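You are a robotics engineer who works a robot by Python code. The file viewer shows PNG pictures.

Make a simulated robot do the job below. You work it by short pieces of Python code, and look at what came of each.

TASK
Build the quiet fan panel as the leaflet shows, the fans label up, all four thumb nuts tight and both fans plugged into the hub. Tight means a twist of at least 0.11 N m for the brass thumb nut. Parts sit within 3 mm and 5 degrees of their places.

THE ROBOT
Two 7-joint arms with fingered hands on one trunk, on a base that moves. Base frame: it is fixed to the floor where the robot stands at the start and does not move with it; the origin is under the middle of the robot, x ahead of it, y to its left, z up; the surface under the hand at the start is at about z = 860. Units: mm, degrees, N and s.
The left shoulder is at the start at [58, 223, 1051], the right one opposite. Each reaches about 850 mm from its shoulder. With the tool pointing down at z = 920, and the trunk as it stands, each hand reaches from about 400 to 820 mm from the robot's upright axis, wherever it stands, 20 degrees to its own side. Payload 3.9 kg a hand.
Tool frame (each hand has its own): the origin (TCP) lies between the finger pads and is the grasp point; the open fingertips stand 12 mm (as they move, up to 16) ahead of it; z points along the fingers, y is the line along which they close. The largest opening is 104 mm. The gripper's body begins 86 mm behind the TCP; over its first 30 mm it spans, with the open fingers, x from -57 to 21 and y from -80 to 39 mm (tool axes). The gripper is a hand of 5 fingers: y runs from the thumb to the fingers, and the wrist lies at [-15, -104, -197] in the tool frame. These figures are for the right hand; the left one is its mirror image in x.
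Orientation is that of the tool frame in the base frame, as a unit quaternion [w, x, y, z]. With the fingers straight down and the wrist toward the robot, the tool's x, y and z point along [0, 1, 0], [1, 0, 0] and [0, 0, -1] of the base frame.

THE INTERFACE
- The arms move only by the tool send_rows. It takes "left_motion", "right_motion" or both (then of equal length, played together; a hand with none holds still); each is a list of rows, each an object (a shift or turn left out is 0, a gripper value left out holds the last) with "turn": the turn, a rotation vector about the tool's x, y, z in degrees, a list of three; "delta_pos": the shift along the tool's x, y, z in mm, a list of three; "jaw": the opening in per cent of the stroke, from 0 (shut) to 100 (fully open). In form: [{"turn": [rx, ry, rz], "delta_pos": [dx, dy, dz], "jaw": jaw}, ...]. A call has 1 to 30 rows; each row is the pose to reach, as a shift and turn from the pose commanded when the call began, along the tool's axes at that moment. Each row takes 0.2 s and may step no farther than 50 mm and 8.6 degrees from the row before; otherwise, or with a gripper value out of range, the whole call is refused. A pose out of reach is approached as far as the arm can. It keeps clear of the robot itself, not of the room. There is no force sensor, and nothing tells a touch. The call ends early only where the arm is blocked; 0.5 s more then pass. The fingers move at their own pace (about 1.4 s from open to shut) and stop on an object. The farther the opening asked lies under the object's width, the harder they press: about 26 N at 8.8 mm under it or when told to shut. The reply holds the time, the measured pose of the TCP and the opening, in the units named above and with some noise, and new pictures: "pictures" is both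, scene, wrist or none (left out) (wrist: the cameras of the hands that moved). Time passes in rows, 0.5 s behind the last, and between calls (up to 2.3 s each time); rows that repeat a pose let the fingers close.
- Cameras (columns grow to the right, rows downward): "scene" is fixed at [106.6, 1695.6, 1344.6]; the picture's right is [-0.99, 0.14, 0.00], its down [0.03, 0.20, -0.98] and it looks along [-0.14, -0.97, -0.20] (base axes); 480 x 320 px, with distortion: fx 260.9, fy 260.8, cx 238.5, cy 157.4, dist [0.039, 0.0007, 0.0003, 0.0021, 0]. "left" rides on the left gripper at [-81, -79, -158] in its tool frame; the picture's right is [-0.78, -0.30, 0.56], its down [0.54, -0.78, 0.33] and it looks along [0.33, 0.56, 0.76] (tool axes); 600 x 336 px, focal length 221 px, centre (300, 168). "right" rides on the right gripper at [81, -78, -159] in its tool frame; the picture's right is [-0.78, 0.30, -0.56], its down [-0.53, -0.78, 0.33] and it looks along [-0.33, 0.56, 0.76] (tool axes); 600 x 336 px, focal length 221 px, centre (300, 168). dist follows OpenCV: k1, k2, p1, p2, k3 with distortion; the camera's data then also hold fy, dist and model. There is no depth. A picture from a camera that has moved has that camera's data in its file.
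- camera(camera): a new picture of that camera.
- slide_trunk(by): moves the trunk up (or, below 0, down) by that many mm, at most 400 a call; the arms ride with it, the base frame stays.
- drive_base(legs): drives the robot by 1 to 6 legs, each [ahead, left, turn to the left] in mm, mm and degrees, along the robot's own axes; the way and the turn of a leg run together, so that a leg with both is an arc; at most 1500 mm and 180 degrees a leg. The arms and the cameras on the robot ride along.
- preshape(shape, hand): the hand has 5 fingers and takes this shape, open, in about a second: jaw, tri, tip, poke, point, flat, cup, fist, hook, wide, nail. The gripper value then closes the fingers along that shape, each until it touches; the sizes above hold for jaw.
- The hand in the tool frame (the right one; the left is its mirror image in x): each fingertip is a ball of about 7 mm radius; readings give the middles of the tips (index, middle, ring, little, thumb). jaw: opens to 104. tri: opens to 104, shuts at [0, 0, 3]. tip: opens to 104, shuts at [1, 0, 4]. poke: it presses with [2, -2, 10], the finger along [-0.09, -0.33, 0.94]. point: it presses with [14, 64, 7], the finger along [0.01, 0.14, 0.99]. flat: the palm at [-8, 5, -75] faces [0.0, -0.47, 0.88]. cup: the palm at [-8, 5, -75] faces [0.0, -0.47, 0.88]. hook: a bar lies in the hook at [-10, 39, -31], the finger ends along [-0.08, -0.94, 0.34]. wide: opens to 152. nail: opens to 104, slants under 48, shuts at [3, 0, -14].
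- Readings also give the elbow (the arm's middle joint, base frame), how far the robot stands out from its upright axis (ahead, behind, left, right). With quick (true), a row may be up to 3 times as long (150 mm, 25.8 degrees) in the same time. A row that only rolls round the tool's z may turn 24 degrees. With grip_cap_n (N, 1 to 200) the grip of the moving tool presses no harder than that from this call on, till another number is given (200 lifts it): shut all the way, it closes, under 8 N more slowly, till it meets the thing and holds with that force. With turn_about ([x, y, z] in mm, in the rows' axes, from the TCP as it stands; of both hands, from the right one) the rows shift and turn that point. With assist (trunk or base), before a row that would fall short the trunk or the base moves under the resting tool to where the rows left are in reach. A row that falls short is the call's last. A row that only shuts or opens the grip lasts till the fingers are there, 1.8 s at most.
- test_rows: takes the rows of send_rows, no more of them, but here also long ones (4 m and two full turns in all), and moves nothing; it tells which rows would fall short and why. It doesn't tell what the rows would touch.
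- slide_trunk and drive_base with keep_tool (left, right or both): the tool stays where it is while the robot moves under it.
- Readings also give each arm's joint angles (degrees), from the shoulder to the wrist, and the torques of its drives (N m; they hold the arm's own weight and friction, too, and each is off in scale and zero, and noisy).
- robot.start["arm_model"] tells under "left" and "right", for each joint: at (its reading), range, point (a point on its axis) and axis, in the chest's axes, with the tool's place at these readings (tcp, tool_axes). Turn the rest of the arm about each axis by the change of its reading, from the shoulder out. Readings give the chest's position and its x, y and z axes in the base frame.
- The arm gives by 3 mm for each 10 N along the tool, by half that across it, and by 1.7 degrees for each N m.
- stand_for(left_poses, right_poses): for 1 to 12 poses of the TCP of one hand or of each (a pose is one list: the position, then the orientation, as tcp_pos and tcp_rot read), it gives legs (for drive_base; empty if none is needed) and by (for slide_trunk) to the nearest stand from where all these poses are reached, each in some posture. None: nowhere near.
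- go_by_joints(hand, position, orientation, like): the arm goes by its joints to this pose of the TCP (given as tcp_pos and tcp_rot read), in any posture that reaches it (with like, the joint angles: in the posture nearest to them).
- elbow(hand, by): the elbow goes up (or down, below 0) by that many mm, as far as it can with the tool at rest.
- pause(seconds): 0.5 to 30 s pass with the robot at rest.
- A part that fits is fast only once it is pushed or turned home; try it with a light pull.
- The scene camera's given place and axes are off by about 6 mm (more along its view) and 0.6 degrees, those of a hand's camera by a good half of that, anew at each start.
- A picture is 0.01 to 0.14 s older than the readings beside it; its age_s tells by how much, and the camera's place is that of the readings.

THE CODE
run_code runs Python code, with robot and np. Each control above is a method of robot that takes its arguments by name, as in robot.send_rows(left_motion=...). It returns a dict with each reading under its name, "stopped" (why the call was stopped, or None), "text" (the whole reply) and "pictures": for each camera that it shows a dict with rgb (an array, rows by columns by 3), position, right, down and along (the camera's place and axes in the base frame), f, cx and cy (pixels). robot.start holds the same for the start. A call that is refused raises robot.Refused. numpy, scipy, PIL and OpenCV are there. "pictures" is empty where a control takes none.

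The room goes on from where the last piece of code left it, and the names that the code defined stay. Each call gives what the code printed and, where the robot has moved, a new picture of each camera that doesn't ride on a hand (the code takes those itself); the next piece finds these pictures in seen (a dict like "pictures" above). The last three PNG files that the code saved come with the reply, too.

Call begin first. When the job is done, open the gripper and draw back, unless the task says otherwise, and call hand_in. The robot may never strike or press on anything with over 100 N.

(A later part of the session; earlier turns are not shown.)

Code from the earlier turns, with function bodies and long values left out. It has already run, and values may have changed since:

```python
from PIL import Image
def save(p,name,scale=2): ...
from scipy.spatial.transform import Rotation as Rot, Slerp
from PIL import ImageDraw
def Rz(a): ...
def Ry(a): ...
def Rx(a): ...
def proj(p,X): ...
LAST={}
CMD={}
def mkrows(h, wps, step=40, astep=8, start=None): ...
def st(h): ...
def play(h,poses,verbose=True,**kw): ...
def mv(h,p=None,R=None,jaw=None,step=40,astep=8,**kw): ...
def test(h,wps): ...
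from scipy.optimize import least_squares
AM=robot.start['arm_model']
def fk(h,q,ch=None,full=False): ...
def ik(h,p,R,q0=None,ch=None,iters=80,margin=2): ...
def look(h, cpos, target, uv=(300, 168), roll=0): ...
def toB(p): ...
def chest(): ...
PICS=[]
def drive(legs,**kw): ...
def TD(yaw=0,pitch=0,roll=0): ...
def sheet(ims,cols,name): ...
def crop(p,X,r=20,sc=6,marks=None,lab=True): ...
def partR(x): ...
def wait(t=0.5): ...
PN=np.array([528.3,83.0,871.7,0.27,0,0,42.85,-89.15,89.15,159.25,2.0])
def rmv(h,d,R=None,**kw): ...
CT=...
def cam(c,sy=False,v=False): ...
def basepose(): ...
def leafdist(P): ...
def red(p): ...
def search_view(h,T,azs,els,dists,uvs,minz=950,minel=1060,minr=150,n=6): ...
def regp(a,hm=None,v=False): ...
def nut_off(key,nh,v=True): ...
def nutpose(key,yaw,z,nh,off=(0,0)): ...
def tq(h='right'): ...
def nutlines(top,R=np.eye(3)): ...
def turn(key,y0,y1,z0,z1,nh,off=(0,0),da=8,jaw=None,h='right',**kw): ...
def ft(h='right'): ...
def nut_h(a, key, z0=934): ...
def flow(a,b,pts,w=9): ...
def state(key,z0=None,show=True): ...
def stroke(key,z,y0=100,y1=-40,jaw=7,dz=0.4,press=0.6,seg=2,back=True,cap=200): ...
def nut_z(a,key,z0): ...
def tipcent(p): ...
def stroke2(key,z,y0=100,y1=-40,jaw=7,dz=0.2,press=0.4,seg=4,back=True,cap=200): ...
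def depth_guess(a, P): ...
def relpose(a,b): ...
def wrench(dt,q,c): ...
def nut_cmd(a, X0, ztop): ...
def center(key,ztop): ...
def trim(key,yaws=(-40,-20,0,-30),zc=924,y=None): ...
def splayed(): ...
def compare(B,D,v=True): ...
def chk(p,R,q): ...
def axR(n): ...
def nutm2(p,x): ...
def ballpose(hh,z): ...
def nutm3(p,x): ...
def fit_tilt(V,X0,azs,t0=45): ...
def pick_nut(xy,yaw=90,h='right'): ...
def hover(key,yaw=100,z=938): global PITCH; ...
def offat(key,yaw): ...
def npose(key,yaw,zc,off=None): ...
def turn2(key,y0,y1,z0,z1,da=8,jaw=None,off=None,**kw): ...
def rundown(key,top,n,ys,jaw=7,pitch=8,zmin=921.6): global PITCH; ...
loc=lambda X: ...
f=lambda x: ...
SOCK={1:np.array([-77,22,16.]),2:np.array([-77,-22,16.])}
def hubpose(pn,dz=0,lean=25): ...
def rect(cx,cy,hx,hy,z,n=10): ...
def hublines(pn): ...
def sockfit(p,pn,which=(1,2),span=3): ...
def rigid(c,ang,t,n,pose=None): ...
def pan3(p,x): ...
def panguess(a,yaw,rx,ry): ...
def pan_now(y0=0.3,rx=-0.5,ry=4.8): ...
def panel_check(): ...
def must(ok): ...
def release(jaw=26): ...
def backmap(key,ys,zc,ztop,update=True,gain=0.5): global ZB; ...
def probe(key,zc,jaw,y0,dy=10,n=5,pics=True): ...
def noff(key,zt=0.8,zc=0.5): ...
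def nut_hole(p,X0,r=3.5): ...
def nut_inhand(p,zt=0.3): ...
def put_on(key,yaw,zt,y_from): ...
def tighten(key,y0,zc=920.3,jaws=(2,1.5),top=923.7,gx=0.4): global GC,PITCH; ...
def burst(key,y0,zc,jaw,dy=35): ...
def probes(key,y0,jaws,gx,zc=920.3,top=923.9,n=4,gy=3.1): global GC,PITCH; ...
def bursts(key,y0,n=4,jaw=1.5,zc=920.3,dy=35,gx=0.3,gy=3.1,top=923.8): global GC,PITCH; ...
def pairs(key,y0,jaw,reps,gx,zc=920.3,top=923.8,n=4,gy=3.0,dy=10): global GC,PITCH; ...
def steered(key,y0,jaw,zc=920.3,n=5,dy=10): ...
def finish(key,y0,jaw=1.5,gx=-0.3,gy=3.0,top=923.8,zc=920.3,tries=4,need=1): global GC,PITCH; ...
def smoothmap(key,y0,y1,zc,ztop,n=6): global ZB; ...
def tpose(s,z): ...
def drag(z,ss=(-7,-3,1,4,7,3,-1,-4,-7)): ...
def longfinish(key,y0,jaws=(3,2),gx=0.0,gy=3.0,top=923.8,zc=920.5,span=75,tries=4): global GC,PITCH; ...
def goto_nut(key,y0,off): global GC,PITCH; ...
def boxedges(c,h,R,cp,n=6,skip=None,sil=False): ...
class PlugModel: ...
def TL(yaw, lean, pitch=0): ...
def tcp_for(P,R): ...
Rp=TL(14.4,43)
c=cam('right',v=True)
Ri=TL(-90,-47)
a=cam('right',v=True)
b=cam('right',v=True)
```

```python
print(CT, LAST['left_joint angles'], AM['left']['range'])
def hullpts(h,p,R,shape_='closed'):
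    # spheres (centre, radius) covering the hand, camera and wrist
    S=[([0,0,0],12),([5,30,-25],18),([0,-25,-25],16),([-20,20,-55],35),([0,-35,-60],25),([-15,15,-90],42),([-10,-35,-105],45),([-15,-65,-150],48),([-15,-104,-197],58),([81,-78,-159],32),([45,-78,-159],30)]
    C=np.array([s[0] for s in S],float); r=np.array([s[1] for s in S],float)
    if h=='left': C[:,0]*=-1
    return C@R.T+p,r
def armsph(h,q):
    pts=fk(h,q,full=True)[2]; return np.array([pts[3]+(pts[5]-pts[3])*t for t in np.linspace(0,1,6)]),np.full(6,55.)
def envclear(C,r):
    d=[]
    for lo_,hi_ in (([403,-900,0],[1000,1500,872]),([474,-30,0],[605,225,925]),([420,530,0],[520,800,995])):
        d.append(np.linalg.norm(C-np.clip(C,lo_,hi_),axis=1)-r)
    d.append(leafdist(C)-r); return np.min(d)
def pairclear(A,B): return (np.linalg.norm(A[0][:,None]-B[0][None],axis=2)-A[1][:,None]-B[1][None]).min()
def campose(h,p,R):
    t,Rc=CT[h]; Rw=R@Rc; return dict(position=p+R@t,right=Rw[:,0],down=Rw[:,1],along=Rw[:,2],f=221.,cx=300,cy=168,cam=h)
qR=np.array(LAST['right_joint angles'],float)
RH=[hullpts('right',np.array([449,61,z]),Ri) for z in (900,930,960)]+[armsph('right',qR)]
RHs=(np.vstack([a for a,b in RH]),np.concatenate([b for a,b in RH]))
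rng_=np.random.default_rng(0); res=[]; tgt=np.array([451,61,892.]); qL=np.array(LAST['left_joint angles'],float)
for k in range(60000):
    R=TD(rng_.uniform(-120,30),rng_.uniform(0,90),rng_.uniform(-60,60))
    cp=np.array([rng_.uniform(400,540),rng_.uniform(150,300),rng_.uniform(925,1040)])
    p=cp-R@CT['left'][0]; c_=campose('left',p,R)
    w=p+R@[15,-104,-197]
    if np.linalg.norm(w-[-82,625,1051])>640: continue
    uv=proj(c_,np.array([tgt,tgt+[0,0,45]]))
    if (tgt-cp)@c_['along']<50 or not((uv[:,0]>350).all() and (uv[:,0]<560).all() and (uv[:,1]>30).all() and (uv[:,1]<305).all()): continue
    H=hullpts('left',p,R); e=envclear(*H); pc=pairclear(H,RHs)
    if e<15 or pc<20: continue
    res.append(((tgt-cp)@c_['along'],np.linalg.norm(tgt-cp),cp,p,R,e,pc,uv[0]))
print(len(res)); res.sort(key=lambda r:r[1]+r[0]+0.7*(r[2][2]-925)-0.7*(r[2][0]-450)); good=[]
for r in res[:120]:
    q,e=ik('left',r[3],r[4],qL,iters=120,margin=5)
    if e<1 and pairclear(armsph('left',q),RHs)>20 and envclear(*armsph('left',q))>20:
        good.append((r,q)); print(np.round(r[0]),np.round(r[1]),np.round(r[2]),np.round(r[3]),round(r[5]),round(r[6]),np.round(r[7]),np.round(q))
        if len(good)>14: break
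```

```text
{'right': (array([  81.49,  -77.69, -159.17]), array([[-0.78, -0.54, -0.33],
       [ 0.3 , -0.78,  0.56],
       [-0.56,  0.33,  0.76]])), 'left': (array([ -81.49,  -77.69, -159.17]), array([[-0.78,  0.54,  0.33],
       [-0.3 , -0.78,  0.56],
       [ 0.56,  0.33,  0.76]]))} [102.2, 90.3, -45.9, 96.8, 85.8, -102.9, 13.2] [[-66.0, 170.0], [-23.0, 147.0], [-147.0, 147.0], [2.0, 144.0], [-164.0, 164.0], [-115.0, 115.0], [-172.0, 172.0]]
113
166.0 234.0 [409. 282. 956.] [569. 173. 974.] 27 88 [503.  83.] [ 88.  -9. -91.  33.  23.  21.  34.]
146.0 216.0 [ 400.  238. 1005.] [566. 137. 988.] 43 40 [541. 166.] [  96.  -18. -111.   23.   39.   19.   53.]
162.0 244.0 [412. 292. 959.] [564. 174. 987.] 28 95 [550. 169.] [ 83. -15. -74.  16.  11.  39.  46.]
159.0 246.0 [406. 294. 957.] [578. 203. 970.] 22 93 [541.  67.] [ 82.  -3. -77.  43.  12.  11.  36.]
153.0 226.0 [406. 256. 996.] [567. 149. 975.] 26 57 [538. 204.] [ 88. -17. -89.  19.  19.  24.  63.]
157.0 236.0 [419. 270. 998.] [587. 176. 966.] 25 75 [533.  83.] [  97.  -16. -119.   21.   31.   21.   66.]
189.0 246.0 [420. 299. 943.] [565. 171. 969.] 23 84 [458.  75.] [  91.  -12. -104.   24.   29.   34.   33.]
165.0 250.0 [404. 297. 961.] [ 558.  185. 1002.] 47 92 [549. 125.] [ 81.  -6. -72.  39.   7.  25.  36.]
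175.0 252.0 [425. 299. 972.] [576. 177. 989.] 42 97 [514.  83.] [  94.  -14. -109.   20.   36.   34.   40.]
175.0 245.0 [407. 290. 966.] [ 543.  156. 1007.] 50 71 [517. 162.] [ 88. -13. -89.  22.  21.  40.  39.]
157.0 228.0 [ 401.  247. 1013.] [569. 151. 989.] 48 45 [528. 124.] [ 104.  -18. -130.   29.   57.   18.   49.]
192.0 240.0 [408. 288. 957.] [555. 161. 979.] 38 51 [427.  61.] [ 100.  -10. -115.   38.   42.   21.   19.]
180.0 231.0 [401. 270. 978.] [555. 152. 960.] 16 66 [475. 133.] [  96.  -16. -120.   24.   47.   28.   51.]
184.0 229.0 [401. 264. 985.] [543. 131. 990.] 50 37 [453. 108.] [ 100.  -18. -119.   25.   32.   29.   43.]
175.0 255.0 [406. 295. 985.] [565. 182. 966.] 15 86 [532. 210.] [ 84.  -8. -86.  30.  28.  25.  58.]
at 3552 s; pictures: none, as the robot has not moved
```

```python
def chest_at(u,v,hd):
    b=basepose(); cp,cR=chest(); Rr=Rz(hd-b[2]); return np.array([u,v,0])+Rr@(cp-np.array([b[0],b[1],0])),Rr@cR
def search_obs(tgt,RHs,ch,N=40000,box=((400,560),(140,300),(925,1040)),score=None,nmax=8,yawr=(-130,30),q0=None,uvlim=(350,560),top=45,seed=0):
    rng_=np.random.default_rng(seed); res=[]; sh=fk('left',qL,ch,True)[2][1]
    for k in range(N):
        ang=(rng_.uniform(*yawr),rng_.uniform(0,90),rng_.uniform(-60,60)); R=TD(*ang)
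        cp=np.array([rng_.uniform(*b) for b in box]); p=cp-R@CT['left'][0]
        if np.linalg.norm(p+R@[15,-104,-197]-sh)>615: continue
        c_=campose('left',p,R)
        if (tgt-cp)@c_['along']<50: continue
        uv=proj(c_,np.array([tgt,tgt+[0,0,top]]))
        if not((uv[:,0]>uvlim[0]).all() and (uv[:,0]<uvlim[1]).all() and (uv[:,1]>30).all() and (uv[:,1]<305).all()): continue
        H=hullpts('left',p,R); e=envclear(*H); pc=pairclear(H,RHs)
        if e<18 or pc<20: continue
        res.append(((tgt-cp)@c_['along'],np.linalg.norm(tgt-cp),cp,p,R,e,pc,uv[0],ang))
    res.sort(key=score or (lambda r:r[1]+r[0]+0.7*(r[2][2]-925)-0.7*(r[2][0]-450))); good=[]
    for r in res[:100]:
        q,e=ik('left',r[3],r[4],qL if q0 is None else q0,ch,iters=120,margin=8)
        pts=fk('left',q,ch,True)[2]; A=(np.array([pts[3]+(pts[5]-pts[3])*t for t in np.linspace(0,1,6)]),np.full(6,55.))
        if e<1 and pairclear(A,RHs)>20 and envclear(*A)>20:
            good.append((r,q)); print(len(good)-1,np.round(r[0]),np.round(r[1]),'cam',np.round(r[2]),'tcp',np.round(r[3]),np.round(r[8]),round(r[5]),round(r[6]),np.round(r[7]),np.round(q))
            if len(good)>=nmax: break
    return good
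for u,v,hd in ((-139,402,-20),(-110,400,-25),(-100,380,-35)):
    ch=chest_at(u,v,hd); print('==',u,v,hd,fk('left',qL,ch,True)[2][1],fk('right',qR,ch,True)[2][1])
    for p,R in (([451,61,897.],Ri),([451,61,897.],TL(-98,-52)),([466,-124,872.],TL(15,0)),([485,293,872.],TD(0)),([485,293,872.],TD(0,0,0)@Ry(-20))):
        q,e=ik('right',np.array(p),R,qR,ch,iters=150); print(round(e,1),np.round(q))
    G_=search_obs(tgt,RHs,ch,N=25000,nmax=4)
```

```text
== -139 402 -20 [ -18.78  596.15 1084.57] [-171.43  177.01 1085.36]
0.1 [ 86.  25. -86.  90.  23. -91. 152.]
0.1 [ 84.  21. -85.  88.  17. -97. 160.]
6.7 [ 93.  17. -61.  12.  88. -64. -48.]
0.0 [101.  -1. -99.  62.  69. -58.  52.]
0.1 [ 101.  -11. -102.   55.   60.  -70.   49.]
0 101.0 159.0 cam [412. 188. 979.] tcp [580.  90. 992.] [-95.  31.  53.] 50 25 [546.  59.] [ 90.  11. -82.  56.  30. -12.   7.]
1 120.0 166.0 cam [418. 205. 967.] tcp [567.  81. 980.] [-104.   36.   50.] 37 42 [498. 100.] [  96.   11. -100.   51.   47.    7.    9.]
2 125.0 184.0 cam [418. 232. 952.] tcp [583. 130. 966.] [-92.  45.  44.] 20 65 [516.  65.] [ 80.  18. -73.  61.  16.  -2.  24.]
3 124.0 176.0 cam [426. 208. 985.] tcp [ 552.   61. 1006.] [-116.   31.   56.] 44 44 [517. 113.] [ 107.    4. -125.   45.   59.   24.   15.]
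== -110 400 -25 [  26.69  582.94 1084.57] [-161.91  178.7  1085.36]
0.1 [ 86.  21. -87.  93.  23. -92. 152.]
0.1 [ 84.  17. -86.  91.  17. -98. 160.]
1.1 [ 94.  11. -58.   7.  87. -65. -51.]
0.0 [101.  -5. -99.  66.  68. -58.  55.]
0.1 [ 102.  -15. -102.   59.   59.  -71.   51.]
0 101.0 159.0 cam [412. 188. 979.] tcp [580.  90. 992.] [-95.  31.  53.] 50 25 [546.  59.] [ 85.  21. -75.  73.  19. -23.  13.]
1 106.0 160.0 cam [ 451.  164. 1015.] tcp [573.  13. 992.] [-116.    7.   53.] 55 22 [514.  37.] [ 93.   0. -68.  35.  92. -36. -85.]
2 112.0 158.0 cam [412. 189. 976.] tcp [518.  27. 996.] [-118.   49.   44.] 38 26 [505. 248.] [  98.   15. -106.   55.   49.   26.   21.]
3 108.0 169.0 cam [440. 196. 993.] tcp [584.  65. 992.] [-104.   31.   47.] 44 43 [552.  81.] [ 108.   15. -119.   58.   77.    9.   -4.]
== -100 380 -35 [  66.38  536.42 1084.57] [-189.55  171.07 1085.36]
0.1 [ 87.   7. -88.  85.  23. -89. 151.]
0.1 [ 84.   3. -88.  83.  17. -95. 158.]
20.3 [ 92.   4. -70.  19.  93. -61. -42.]
0.1 [100. -20. -98.  54.  71. -57.  48.]
51.6 [ 90. -21. -86.  57.  42. -77.  44.]
0 87.0 131.0 cam [485. 156. 976.] tcp [562. -23. 959.] [-127.   26.   44.] 19 41 [529.  79.] [  82.   14.  -51.   39.  113.  -47. -103.]
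1 108.0 158.0 cam [486. 186. 982.] tcp [550.   3. 971.] [-113.   53.   20.] 19 65 [533. 223.] [ 76.  14. -35.  35. 124. -55. -95.]
2 107.0 144.0 cam [455. 170. 986.] tcp [545.  -1. 959.] [-118.   32.   36.] 22 33 [497. 166.] [ 79.  22. -56.  55. 111. -37. -82.]
3 108.0 151.0 cam [449. 181. 984.] tcp [521.  -0. 984.] [-127.   41.   41.] 31 40 [510. 214.] [ 73.  22. -46.  58. 119. -41. -93.]
at 3552 s; pictures: none, as the robot has not moved
```

```python
must(rmv('right',[-5,0,15]))
drive([[0.0,0.0,-20.0]],keep_tool='right'); print(basepose()); st('right'); st('left')
a=cam('right',v=True); save(a,'a.png')
qR=np.array(LAST['right_joint angles'],float); qL=np.array(LAST['left_joint angles'],float)
RH=[hullpts('right',np.array([449,61,z]),Ri) for z in (900,930,965)]+[armsph('right',qR)]
RHs=(np.vstack([a for a,b in RH]),np.concatenate([b for a,b in RH]))
G_=search_obs(tgt,RHs,None,N=90000,nmax=12,uvlim=(350,540))
```

```text
right t 3552.4 pos [444.32  59.89 962.8 ] err [ 1.32 -1.11 -2.2 ] aerr [-0.28  0.11  0.08] gap 3.8 q [97.6, 55.1, -89.6, 113.3, 34.0, -101.9, 157.7]
base None [46.7, 420.6, -45.3] [-135.43  400.93    0.  ]
(np.float64(-135.42866723352662), np.float64(400.9293280509057), -20.299999999999997)
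right t 3556.2 pos [444.87  60.37 962.5 ] err [0. 0. 0.] aerr [0. 0. 0.] gap 3.8 q [97.5, 25.9, -90.1, 94.1, 33.2, -93.1, 152.7]
left t 3556.2 pos [ 391.67  782.33 1127.9 ] err [0. 0. 0.] aerr [0. 0. 0.] gap 103.0 q [102.0, 90.4, -46.1, 97.1, 85.8, -102.7, 13.3]
pic 1477 tool [445.99  61.48 963.52] -cmd [1.12 1.12 1.02] [ 0.04 -0.17 -0.02]
0 108.0 144.0 cam [419. 187. 955.] tcp [562.  55. 971.] [-107.   36.   51.] 28 29 [488. 118.] [  95.    6. -103.   44.   44.   13.   15.]
1 112.0 176.0 cam [440. 217. 971.] tcp [587.  92. 996.] [-107.   34.   55.] 25 65 [536.  42.] [  98.   11. -103.   49.   48.   11.    7.]
2 112.0 158.0 cam [415. 183. 986.] tcp [582.  84. 969.] [-93.  22.  47.] 32 24 [491.  59.] [ 93.   6. -86.  48.  64. -18. -23.]
3 120.0 166.0 cam [418. 205. 967.] tcp [567.  81. 980.] [-104.   36.   50.] 37 42 [498. 100.] [ 95.  11. -98.  52.  45.   6.   9.]
4 115.0 168.0 cam [422. 204. 975.] tcp [552.  60. 986.] [-93.  60.  23.] 24 43 [525. 246.] [ 90.   5. -96.  35.  39.  31.  41.]
5 115.0 163.0 cam [407. 193. 977.] tcp [ 540.   53. 1003.] [-113.   36.   55.] 52 25 [522. 157.] [  97.    9. -101.   51.   44.   13.   11.]
6 127.0 171.0 cam [409. 213. 958.] tcp [576. 114. 963.] [-94.  29.  50.] 23 43 [460.  46.] [ 87.  15. -82.  62.  31. -14.   6.]
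7 125.0 184.0 cam [418. 232. 952.] tcp [583. 130. 966.] [-92.  45.  44.] 20 65 [516.  65.] [ 79.  18. -72.  62.  14.  -3.  25.]
8 124.0 173.0 cam [429. 208. 981.] tcp [553.  58. 986.] [-106.   47.   37.] 40 50 [515. 184.] [ 100.    2. -123.   34.   55.   33.   37.]
9 125.0 191.0 cam [407. 241. 936.] tcp [570. 147. 987.] [-102.   48.   60.] 32 61 [530.  55.] [ 68.  18. -56.  70. -19.  -3.  38.]
10 115.0 169.0 cam [405. 194. 985.] tcp [ 529.   46. 1005.] [-110.   51.   42.] 47 22 [526. 246.] [  95.    7. -102.   44.   44.   25.   28.]
11 124.0 176.0 cam [426. 208. 985.] tcp [ 552.   61. 1006.] [-116.   31.   56.] 44 44 [517. 113.] [ 107.    4. -125.   46.   60.   23.   13.]
at 3556 s; pictures: scene, a.png
```

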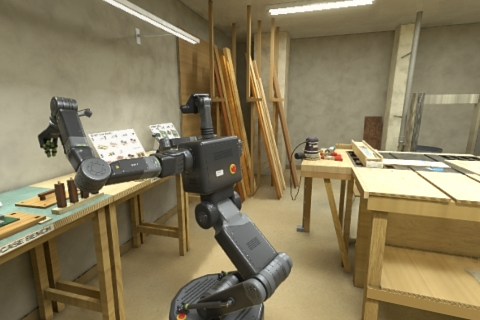

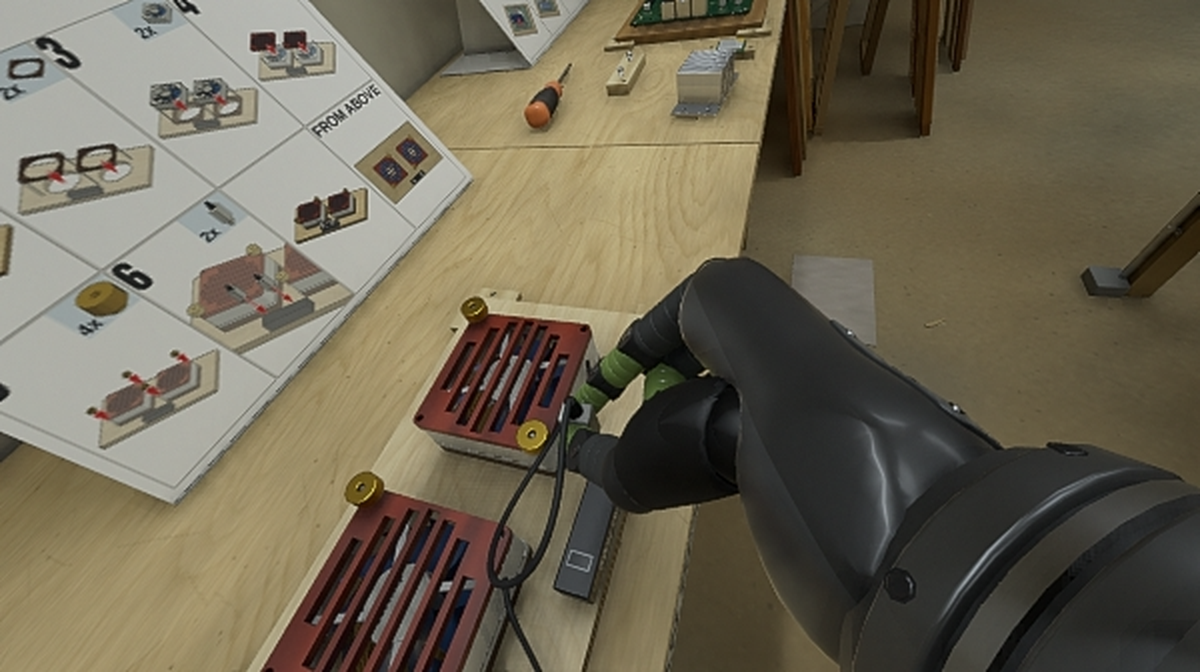

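```python
def pathcheck(h,wps,other=None,v=True):
    q=np.array(LAST[h+'_joint angles'],float); m=[1e9]*4; emax=0
    for p,R,j in mkrows(h,wps,30,8):
        q,e=ik(h,p,R,q); H=hullpts(h,p,R); A=armsph(h,q); emax=max(emax,e)
        d=[envclear(*H),envclear(*A),pairclear(H,other) if other else 999,pairclear(A,other) if other else 999]; m=np.minimum(m,d)
    print('ik err %.1f'%emax,'env hand/arm, other hand/arm',np.round(m),'q',np.round(q)); return m
OBS1=(np.array([587,92,996.]),TD(-107,34,55))
wp=[([470,520,1110],TD(-40,20,20),5),([560,290,1050],TD(-85,34,45),None),(OBS1[0]+[0,70,20],OBS1[1],None),(*OBS1,None)]
pathcheck('left',wp,RHs); print(test('left',wp))
```

```text
ik err 0.1 env hand/arm, other hand/arm [26. 32. 67. 92.] q [ 100.   11. -107.   48.   53.   13.    7.]
every row is in reach
left fingertips at the last pose, as now bent (base frame): [[535.0, -203.0, 1021.0], [546.0, -205.0, 1034.0], [571.0, -119.0, 1036.0], [577.0, -113.0, 1046.0], [604.0, -131.0, 962.0]]
at 3556 s; pictures: scene
```

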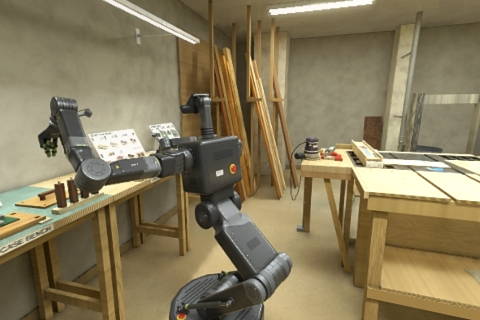

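```python
must(play('left',mkrows('left',wp[:3],30,7))); print(toB(LAST['left_elbow'])); l=cam('left',v=True); save(l,'a.png'); st('right')
```

```text
left t 3562.6 pos [ 588.    160.87 1015.4 ] err [ 1.   -1.13 -0.6 ] aerr [0.14 0.1  0.05] gap 3.9 q [107.1, 23.7, -113.4, 65.0, 69.3, 13.5, -6.5]
[ 306.04  593.99 1131.2 ]
pic 1478 tool [ 587.67  161.32 1014.55] -cmd [ 0.67 -0.68 -1.45] [0.12 0.11 0.14]
right t 3562.6 pos [444.86  60.14 963.1 ] err [-0.01 -0.22  0.6 ] aerr [0. 0. 0.] gap 3.8 q [97.9, 26.0, -90.0, 94.7, 33.3, -93.7, 152.8]
at 3563 s; pictures: scene, a.png
```

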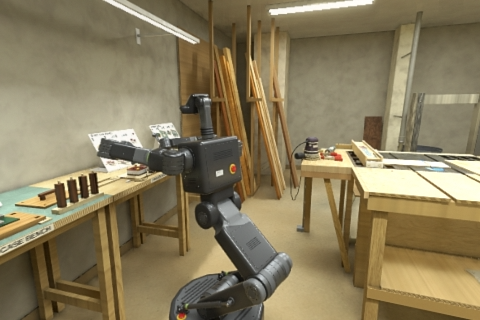

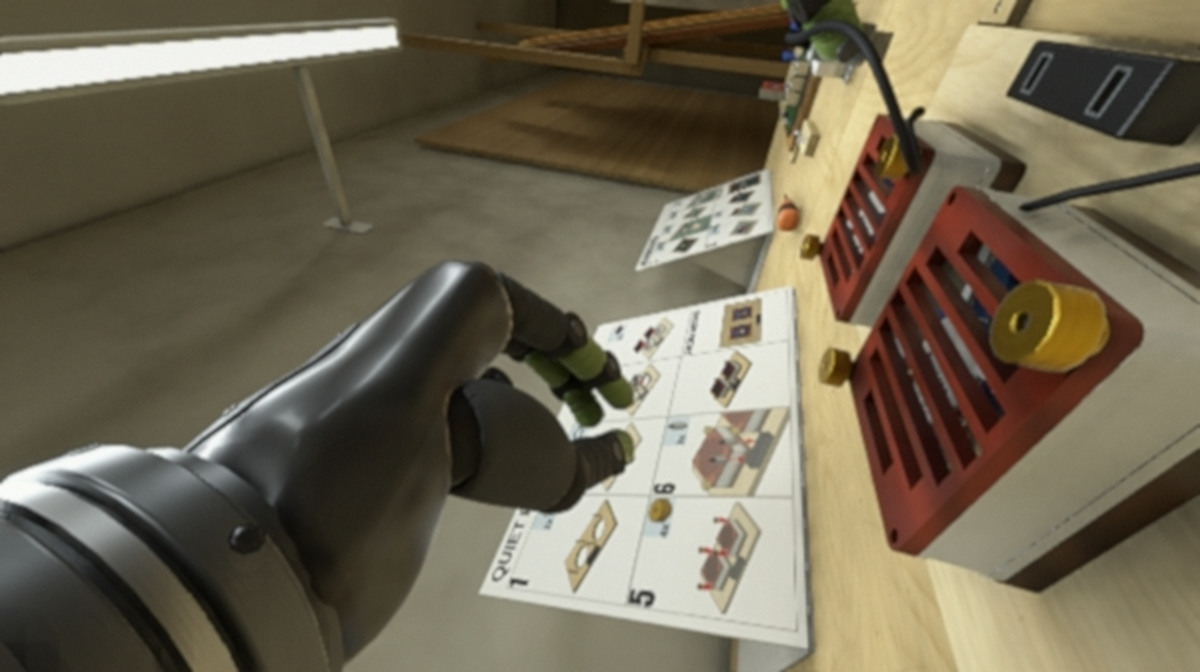

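```python
must(mv('right',[447,61,932],Ri,step=15))
Rl=TD(-117,36,52); cpw=np.array([445,210,968.]); pl=cpw-Rl@CT['left'][0]; print(pl,proj(campose('left',pl,Rl),np.array([tgt,tgt+[0,0,40]])))
m=pathcheck('left',[(pl,Rl,None)],RHs)
if m.min()>15:
    must(mv('left',pl,Rl,step=20,astep=5)); l=cam('left',v=True); save(l,'a.png'); r_=cam('right',v=True); save(r_,'b.png')
```

```text
right t 3564.4 pos [446.91  61.43 935.1 ] err [-0.09  0.43  3.1 ] aerr [-0.25  0.01  0.09] gap 3.8 q [94.6, 25.5, -90.8, 93.9, 30.3, -92.3, 154.4]
[563.91  56.59 986.34] [[502.87 106.25]
 [426.86  89.84]]
ik err 0.1 env hand/arm, other hand/arm [20. 61. 57. 92.] q [  98.    2. -113.   31.   33.   32.   34.]
left t 3566.8 pos [563.19  55.07 986.8 ] err [-0.72 -1.51  0.46] aerr [ 0.2  -0.   -0.05] gap 3.9 q [101.1, 1.0, -123.6, 32.1, 47.6, 33.2, 29.2]
pic 1479 tool [564.03  55.06 986.09] -cmd [ 0.12 -1.52 -0.25] [ 0.18 -0.06 -0.04]
pic 1480 tool [447.82  62.74 933.5 ] -cmd [0.82 1.74 1.5 ] [-0.18 -0.19  0.12]
at 3567 s; pictures: scene, a.png, b.png
```

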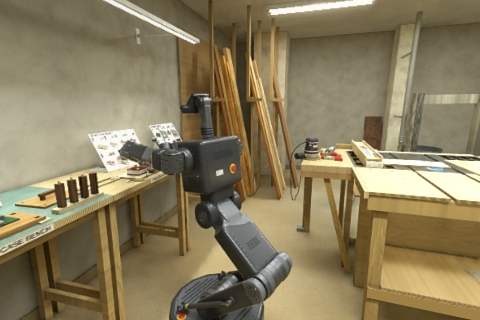

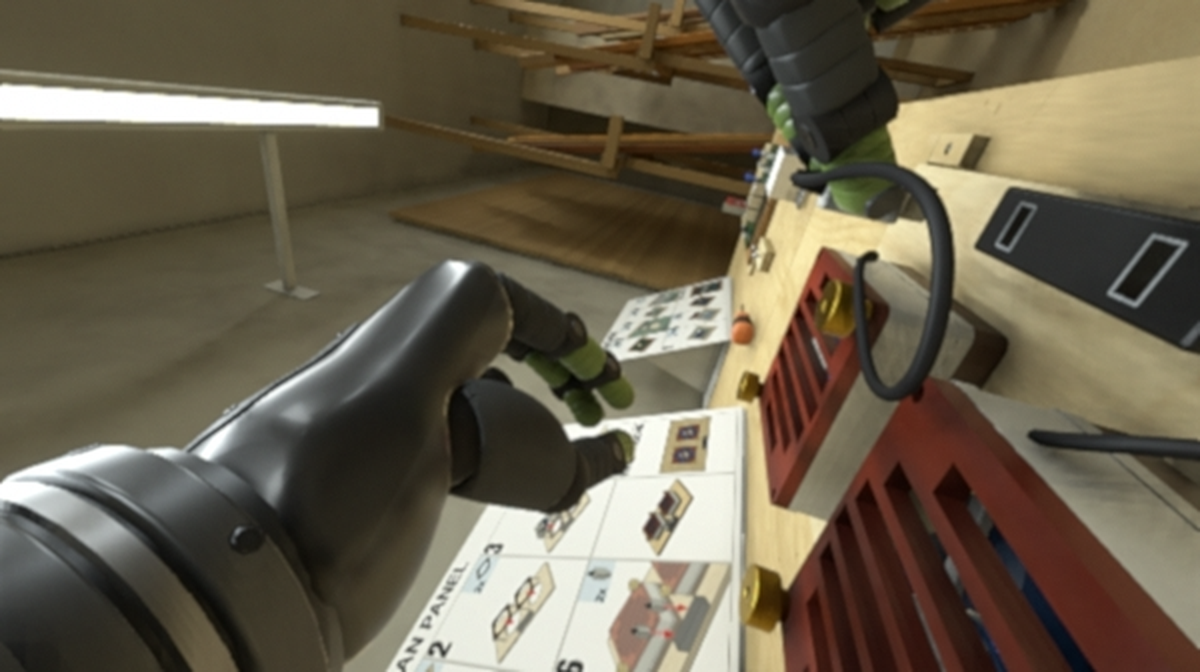

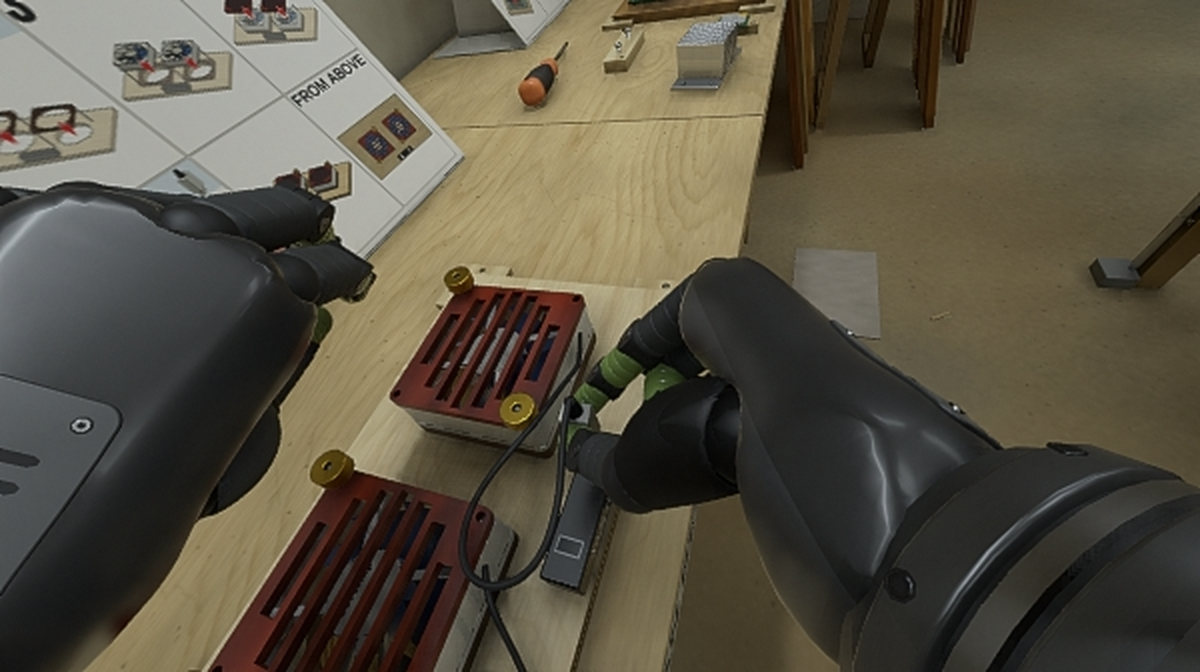

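```python
import cv2
def upright(p,X,half=30,N=480,up=(0,0,1),sets=(),lab=None):
    X=np.array(X,float); w=X-p['position']; D=np.linalg.norm(w); w/=D; r=np.cross(w,up); r/=np.linalg.norm(r); d=np.cross(w,r)
    g=(np.arange(N)+0.5)/N*2*half-half; Pw=X+g[None,:,None]*r+g[:,None,None]*d
    uv=proj(p,Pw.reshape(-1,3)).reshape(N,N,2).astype(np.float32)-0.5
    im=Image.fromarray(cv2.remap(p['rgb'],uv[...,0],uv[...,1],cv2.INTER_CUBIC)); dr=ImageDraw.Draw(im)
    for P,col in sets:
        Q=np.atleast_2d(P)-p['position']; Q=Q/(Q@w)[:,None]*D
        for a,b in zip((Q@r+half)*N/2/half,(Q@d+half)*N/2/half): dr.ellipse([a-1.2,b-1.2,a+1.2,b+1.2],fill=col)
    dr.text((2,2),str(lab or p['id']),fill=(255,255,0)); return im
Tg=np.array([465.3,-120.5,871.6])
PLt=(Rp.T@(np.array([465.8,-123.7,866.6])-Tg),Rp.T@Rz(-75.6)@Rx(90)); PLt[0][1]=-0.2; print(PLt)
DIM=[10.05,7,4.5,7.4,10.5,4.8]
def plugx(tool,PLt): return np.r_[tool[0]+tool[1]@PLt[0],0,0,0,DIM],tool[1]@PLt[1]
def wire(x,R,n=10):
    L=[]
    for c,h in ((x[:3],x[6:9]),(x[:3]+R[:,0]*(x[6]+x[9]/2),np.array([x[9],x[10],x[11]])/2)):
        for a in range(3):
            b,d=[(1,2),(0,2),(0,1)][a]
            for sb in(1,-1):
                for sd in(1,-1):
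                    m=c+R[:,b]*h[b]*sb+R[:,d]*h[d]*sd; L.append(m+np.linspace(-1,1,int(h[a]*1.5)+2)[:,None]*R[:,a]*h[a])
    return np.vstack(L)
x,R=plugx(r_['tool'],PLt); print(x[:3],R)
sheet([upright(l,x[:3]+[0,0,-15],40),upright(l,x[:3]+[0,0,-15],40,sets=[(wire(x,R),(255,0,0))]+hublines(PN)),upright(r_,x[:3],25,up=(1,0,0),sets=[(wire(x,R),(255,0,0))])],3,'b.png')
```

```text
(array([ 1.05, -0.2 ,  5.86]), array([[-0.73, -0.68, -0.  ],
       [ 0.  ,  0.  , -1.  ],
       [ 0.68, -0.73, -0.  ]]))
[452.83  62.94 930.29] [[ 0. -1. -0.]
 [-0. -0.  1.]
 [-1. -0. -0.]]
at 3567 s; pictures: b.png
```

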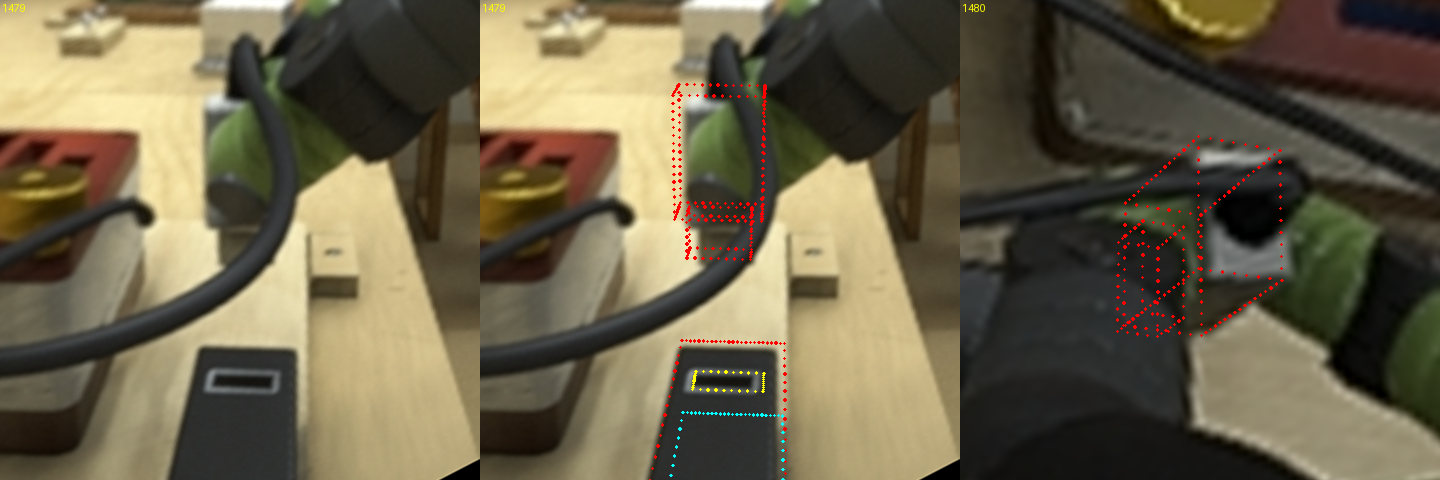

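```python
must(mv('right',[446.5,60.5,914],Ri,step=8)); wait(0.4)
def look(half=22,show=True):
    l=cam('left'); r_=cam('right'); x,R=plugx(r_['tool'],PLt); print('plug',x[:3],'cmd',CMD['right'][0],'tool',r_['tool'][0],'tips',ft())
    if show: sheet([upright(l,[451.4,60.6,897],half),upright(l,[451.4,60.6,897],half,sets=[(wire(x,R),(255,0,0))]+hublines(PN)),upright(r_,[451.4,70,897],45,up=(1,0,0),sets=[(wire(x,R),(255,0,0))]+hublines(PN))],3,'b.png')
    return l,r_
l,r_=look()
```

```text
right t 3567.8 pos [447.12  60.75 914.9 ] err [0.62 0.25 0.9 ] aerr [-0.1  -0.22  0.13] gap 3.8 q [93.4, 25.3, -92.7, 93.6, 29.1, -91.0, 156.3]
Traceback (most recent call last):
  File "code255", line 1, in <module>
    must(mv('right',[446.5,60.5,914],Ri,step=8)); wait(0.4)
                                                  ~~~~^^^^^
  File "code20", line 6, in wait
    def wait(t=0.5): upd(robot.pause(seconds=t))
                         ~~~~~~~~~~~^^^^^^^^^^^
Refused: 0.4 is not a number from 0.5 to 30
at 3568 s; pictures: scene
```

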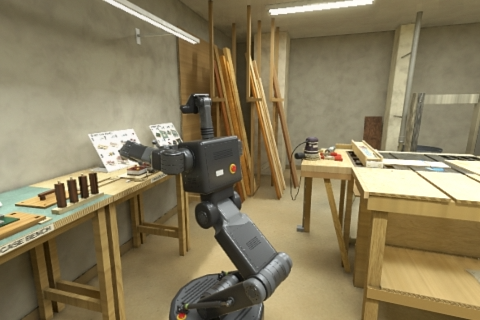

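```python
def look(half=22,show=True):
    l=cam('left'); r_=cam('right'); x,R=plugx(r_['tool'],PLt); print('plug',x[:3],'cmd',CMD['right'][0],'tool',r_['tool'][0],'tips',ft())
    if show: sheet([upright(l,[451.4,60.6,897],half),upright(l,[451.4,60.6,897],half,sets=[(wire(x,R),(255,0,0))]+hublines(PN)),upright(r_,[451.4,70,897],45,up=(1,0,0),sets=[(wire(x,R),(255,0,0))]+hublines(PN))],3,'b.png')
    return l,r_
l,r_=look()
```

```text
plug [451.15  64.12 912.95] cmd [446.5  60.5 914. ] tool [446.14  63.91 916.16] tips [  1.2  10.1   5.1  -8.4  -2.2 -58.2   0.1 -10.1   3.6]
at 3568 s; pictures: b.png
```

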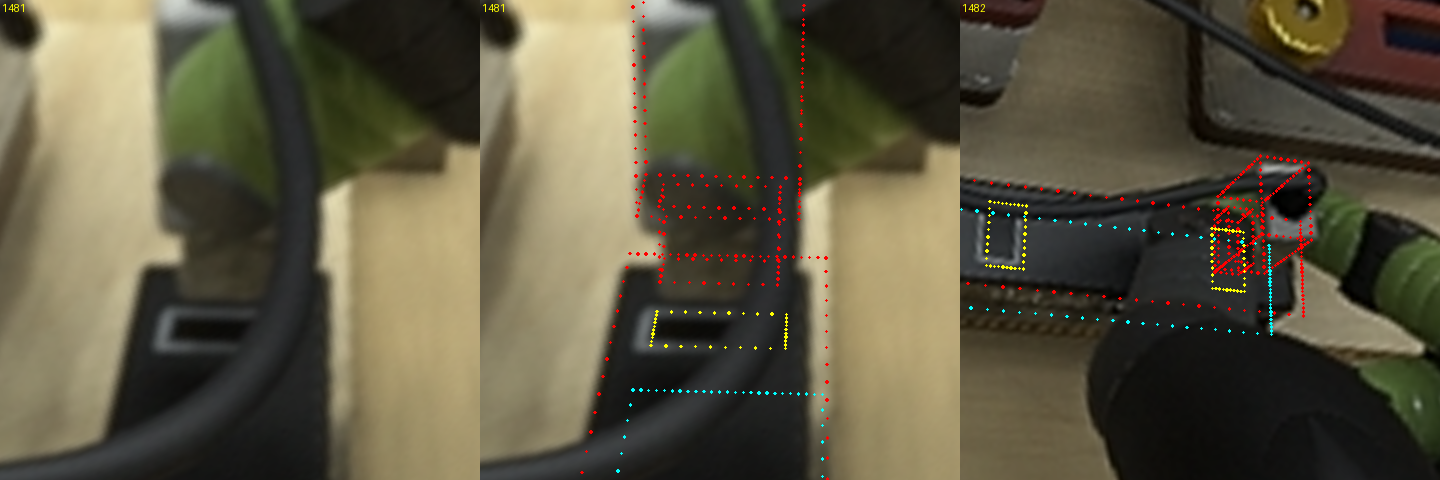

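```python
def withpose(p,ref=None,d=(0,0,0)):
    q=dict(p); ref=ref or p
    for k in('right','down','along'): q[k]=ref[k]
    q['position']=ref['position']-np.array(d,float); return q
L0=PICS[1479]; d,s_=sockfit(L0,PN,(2,),span=4); print(d,s_,sockfit(L0,PN,(1,),span=4))
L0c=withpose(L0,d=[d[0],d[1],0])
def imshift(a,b,box):
    x0,y0,x1,y1=box; A=cv2.cvtColor(a['rgb'],cv2.COLOR_RGB2GRAY).astype(np.float32)[y0:y1,x0:x1]; B=cv2.cvtColor(b['rgb'],cv2.COLOR_RGB2GRAY).astype(np.float32)[y0:y1,x0:x1]
    W=np.eye(2,3,dtype=np.float32); cc,W=cv2.findTransformECC(A,B,W,cv2.MOTION_TRANSLATION,(3,50,1e-5),None,3); return W[:,2],cc
print(imshift(L0,l,(545,90,598,190)),imshift(L0,l,(380,170,470,260)))
lc=withpose(l,L0c)
d,s_=sockfit(r_,PN,(1,),span=4); print(d,s_); rc=withpose(r_,d=[d[0],d[1],0])
x,R=plugx(CMD['right'],PLt); print(x[:3])
S2=PN[:3]+partR(PN)@SOCK[2]; S1=PN[:3]+partR(PN)@SOCK[1]; print(S1,S2)
sheet([upright(lc,S2+[0,0,12],22,sets=[(wire(x,R),(255,0,0))]+hublines(PN)[2:]),upright(rc,x[:3]+[0,0,5],18,up=(1,0,0)),upright(rc,x[:3]+[0,0,5],18,up=(1,0,0),sets=[(wire(x,R),(255,0,0))])],3,'b.png')
```

```text
[1.14 0.09] 22.764694392767836 (array([1.08, 0.21]), np.float64(24.62788940906593))
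(array([-0.69, -1.04], dtype=float32), 0.988783768000946) (array([-0.42, -0.15], dtype=float32), 0.9328737076344887)
[1.24 1.38] 10.381985892101872
[451.5   60.7  910.78]
[451.2  104.64 887.7 ] [451.4   60.64 887.7 ]
at 3568 s; pictures: b.png
```

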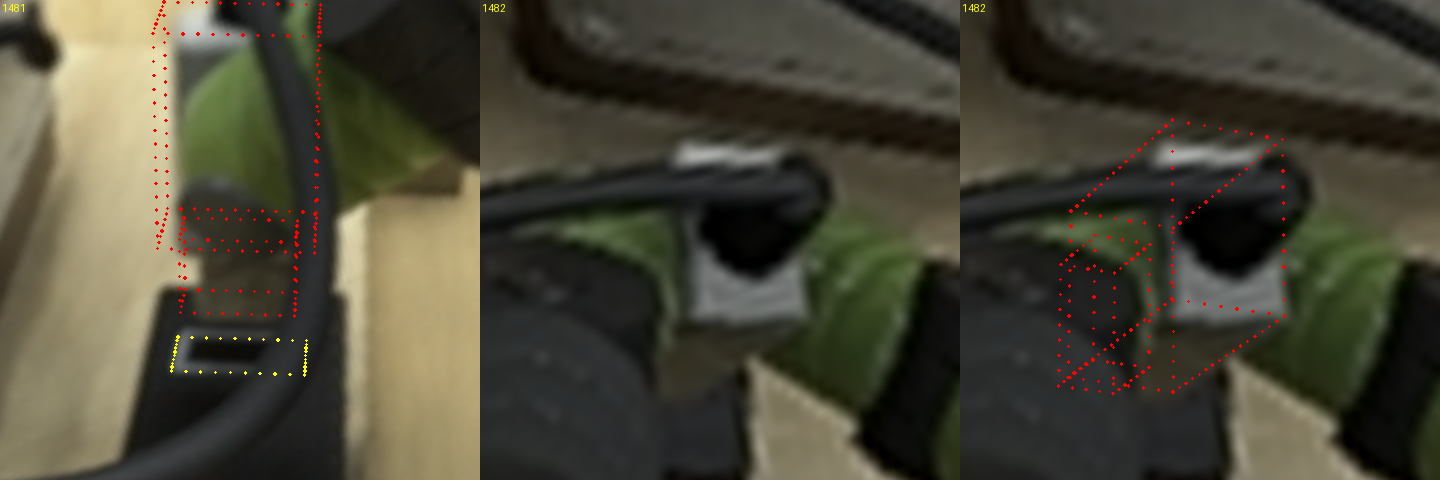

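```python
def inhand(p):
    # picture with the camera expressed in the tool frame
    T,R=p['tool']; q=dict(p); q['position']=R.T@(p['position']-T)
    for k in('right','down','along'): q[k]=R.T@p[k]
    return q
IH=[inhand(PICS[i]) for i in (1471,1472,1473,1474,1476,1482)]
xt=np.r_[PLt[0],0,0,0,DIM]; upv=-PLt[1][:,1]
sheet([upright(p,PLt[0],16,up=upv) for p in IH],3,'b.png')
```

```text
at 3568 s; pictures: b.png
```

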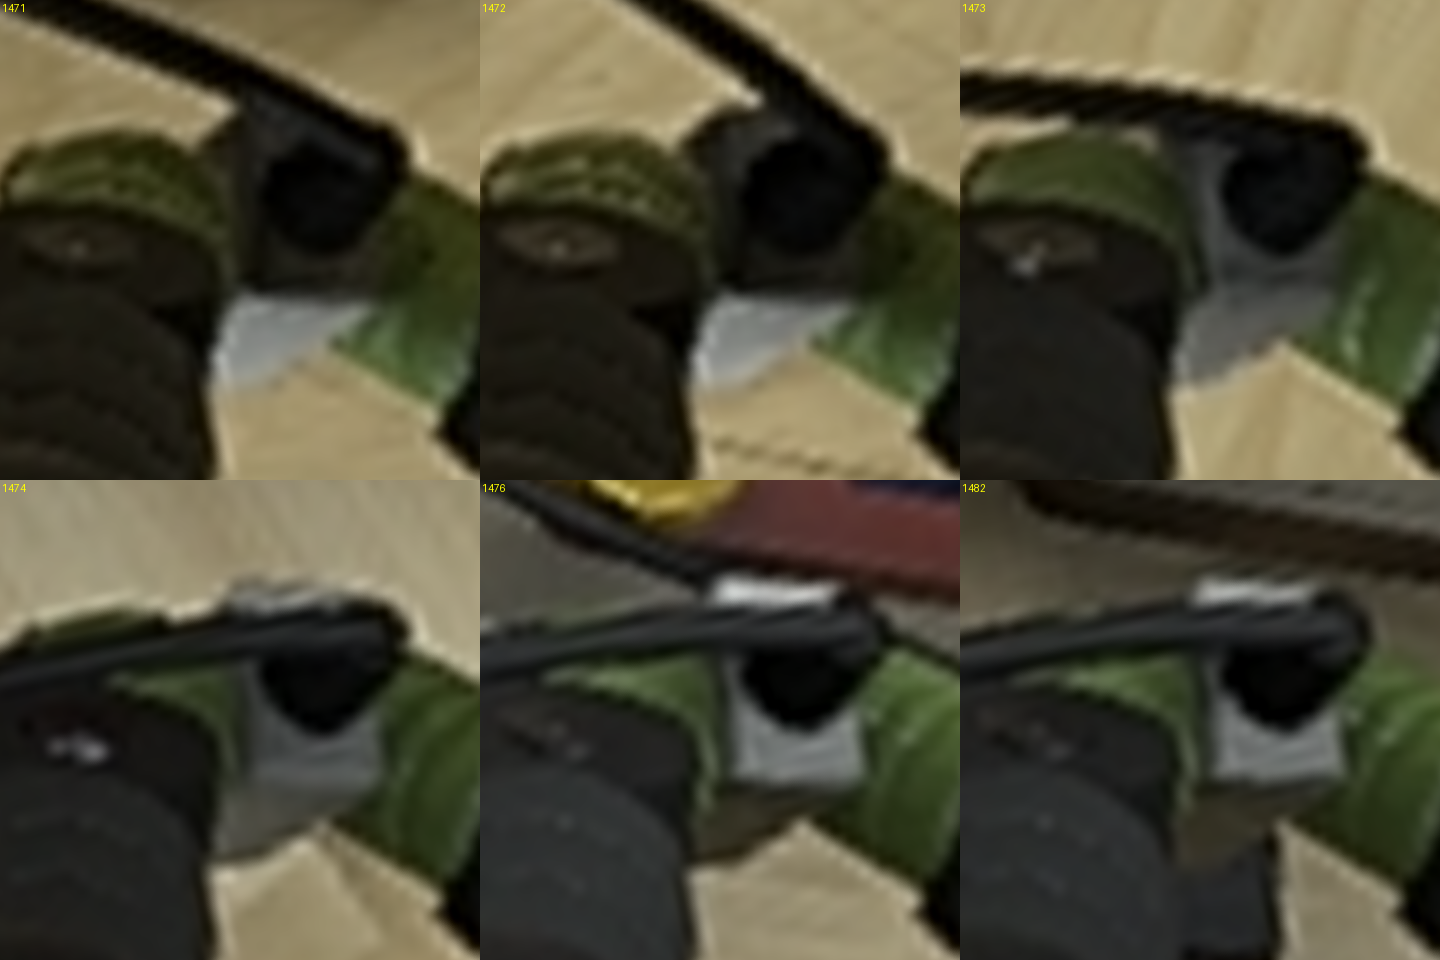

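```python
def upcoord(p,X,half,N,up,P):
    w=X-p['position']; D=np.linalg.norm(w); w=w/D; r=np.cross(w,up); r/=np.linalg.norm(r); d=np.cross(w,r)
    Q=np.atleast_2d(P)-p['position']; Q=Q/(Q@w)[:,None]*D; return np.c_[(Q@r+half),(Q@d+half)]*N/2/half
obs=np.array([[232,97],[255,298],[388,300],[262,387],[368,103]],float)
def corners(z):
    R=PLt[1]@Rot.from_rotvec(np.radians(z[3:6])).as_matrix(); c=PLt[0]+PLt[1]@z[:3]; h=np.array([10.05,z[6],z[7]])
    return np.array([c+R@(h*s) for s in ((-1,-1,1),(-1,1,1),(-1,1,-1),(1,1,-1),(-1,-1,-1))]),c,R
f=lambda z:np.r_[((upcoord(IH[4],PLt[0],16,480,upv,corners(z)[0])-obs)/np.array([4,4,4,6,8])[:,None]).ravel(),z[:3]/[1,1.5,1],z[3:6]/[10,5,5],(z[6:]-[7,4.5])/0.4]
s_=least_squares(f,[0,0,0,0,0,0,7,4.5]); print(s_.x,np.round(s_.fun,1)); _,c_,R_=corners(s_.x); PL2=(c_,R_)
x,R=plugx(CMD['right'],PL2); print(x[:3],R)
xt=np.r_[PL2[0],0,0,0,DIM]
sheet([upright(IH[i],PLt[0],16,up=upv,sets=[(wire(xt,PL2[1]),(255,0,0))]) for i in (1,4,5)],3,'b.png')
```

```text
[-0.11  0.51 -0.52 -6.51  0.26 -0.05  6.74  4.66] [ 0.1 -0.2 -0.  -0.   0.1  0.2 -0.  -0.  -0.5 -0.  -0.1  0.3 -0.5 -0.7  0.1 -0.  -0.6  0.4]
[450.99  60.18 910.89] [[ 0.   -0.99 -0.11]
 [-0.   -0.11  0.99]
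 [-1.   -0.   -0.  ]]
at 3568 s; pictures: b.png
```

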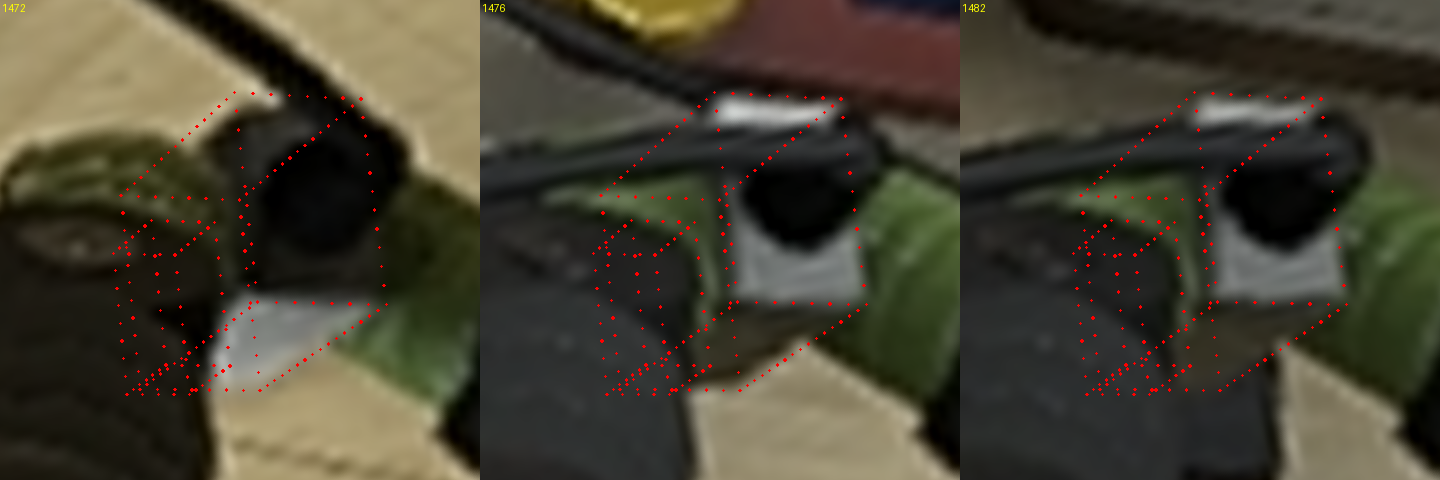

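```python
DIM=[10.05,6.8,4.6,7.4,10.0,4.8]; PLt=PL2
def nosepos(tool,PL=None):
    PL=PL or PLt; return tool[0]+tool[1]@(PL[0]+PL[1][:,0]*(DIM[0]+DIM[3]))
def tool_for_nose(N_,R,PL=None):
    PL=PL or PLt; return np.array(N_,float)-R@(PL[0]+PL[1][:,0]*(DIM[0]+DIM[3]))
Ri2=Rz(-6.3)@Ri
n0=nosepos(CMD['right']); print(n0)
must(mv('right',tool_for_nose(n0+[1.0,0,0],Ri2),Ri2,astep=3)); wait(0.5)
def look(S=None,half=18,which=(1,2),wr=(1,),show=True,name='b.png'):
    S=S2 if S is None else S
    l=cam('left'); r_=cam('right')
    d,s1=sockfit(withpose(l,L0c),PN,which,span=3); lc=withpose(withpose(l,L0c),d=[d[0],d[1],0])
    e,s2=sockfit(r_,PN,wr,span=4); rc=withpose(r_,d=[e[0],e[1],0])
    tool=(r_['tool'][0]-[e[0],e[1],0],r_['tool'][1]); x,R=plugx(tool,PLt)
    print('Lreg',d,round(s1),'Rreg',e,round(s2),'nose(R cam)-S',nosepos(tool)-S,'nose(cmd)-S',nosepos(CMD['right'])-S,'tips',ft()[[0,1,2,6,7,8]])
    if show: sheet([upright(lc,S+[0,0,8],half),upright(lc,S+[0,0,8],half,sets=[(wire(x,R),(255,0,0))]+hublines(PN)[2:]),upright(rc,S+[0,12,8],42,up=(1,0,0),sets=[(wire(x,R),(255,0,0))]+hublines(PN)[2:])],3,name)
    return lc,rc,tool
lc,rc,tool=look(); save(lc,'a.png')
```

```text
[451.01  60.1  893.44]
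right t 3568.8 pos [445.83  61.14 916.1 ] err [-1.74  0.15  2.1 ] aerr [0.15 0.02 0.11] gap 3.8 q [92.9, 21.8, -91.8, 90.2, 29.7, -96.8, 159.2]
Lreg [-0.44 -0.09] 18 Rreg [ 1.99 -0.78] 10 nose(R cam)-S [-1.74  1.65  7.66] nose(cmd)-S [ 0.61 -0.54  5.74] tips [  1.2  10.1   5.1   0.1 -10.1   3.6]
at 3571 s; pictures: scene, b.png, a.png
```

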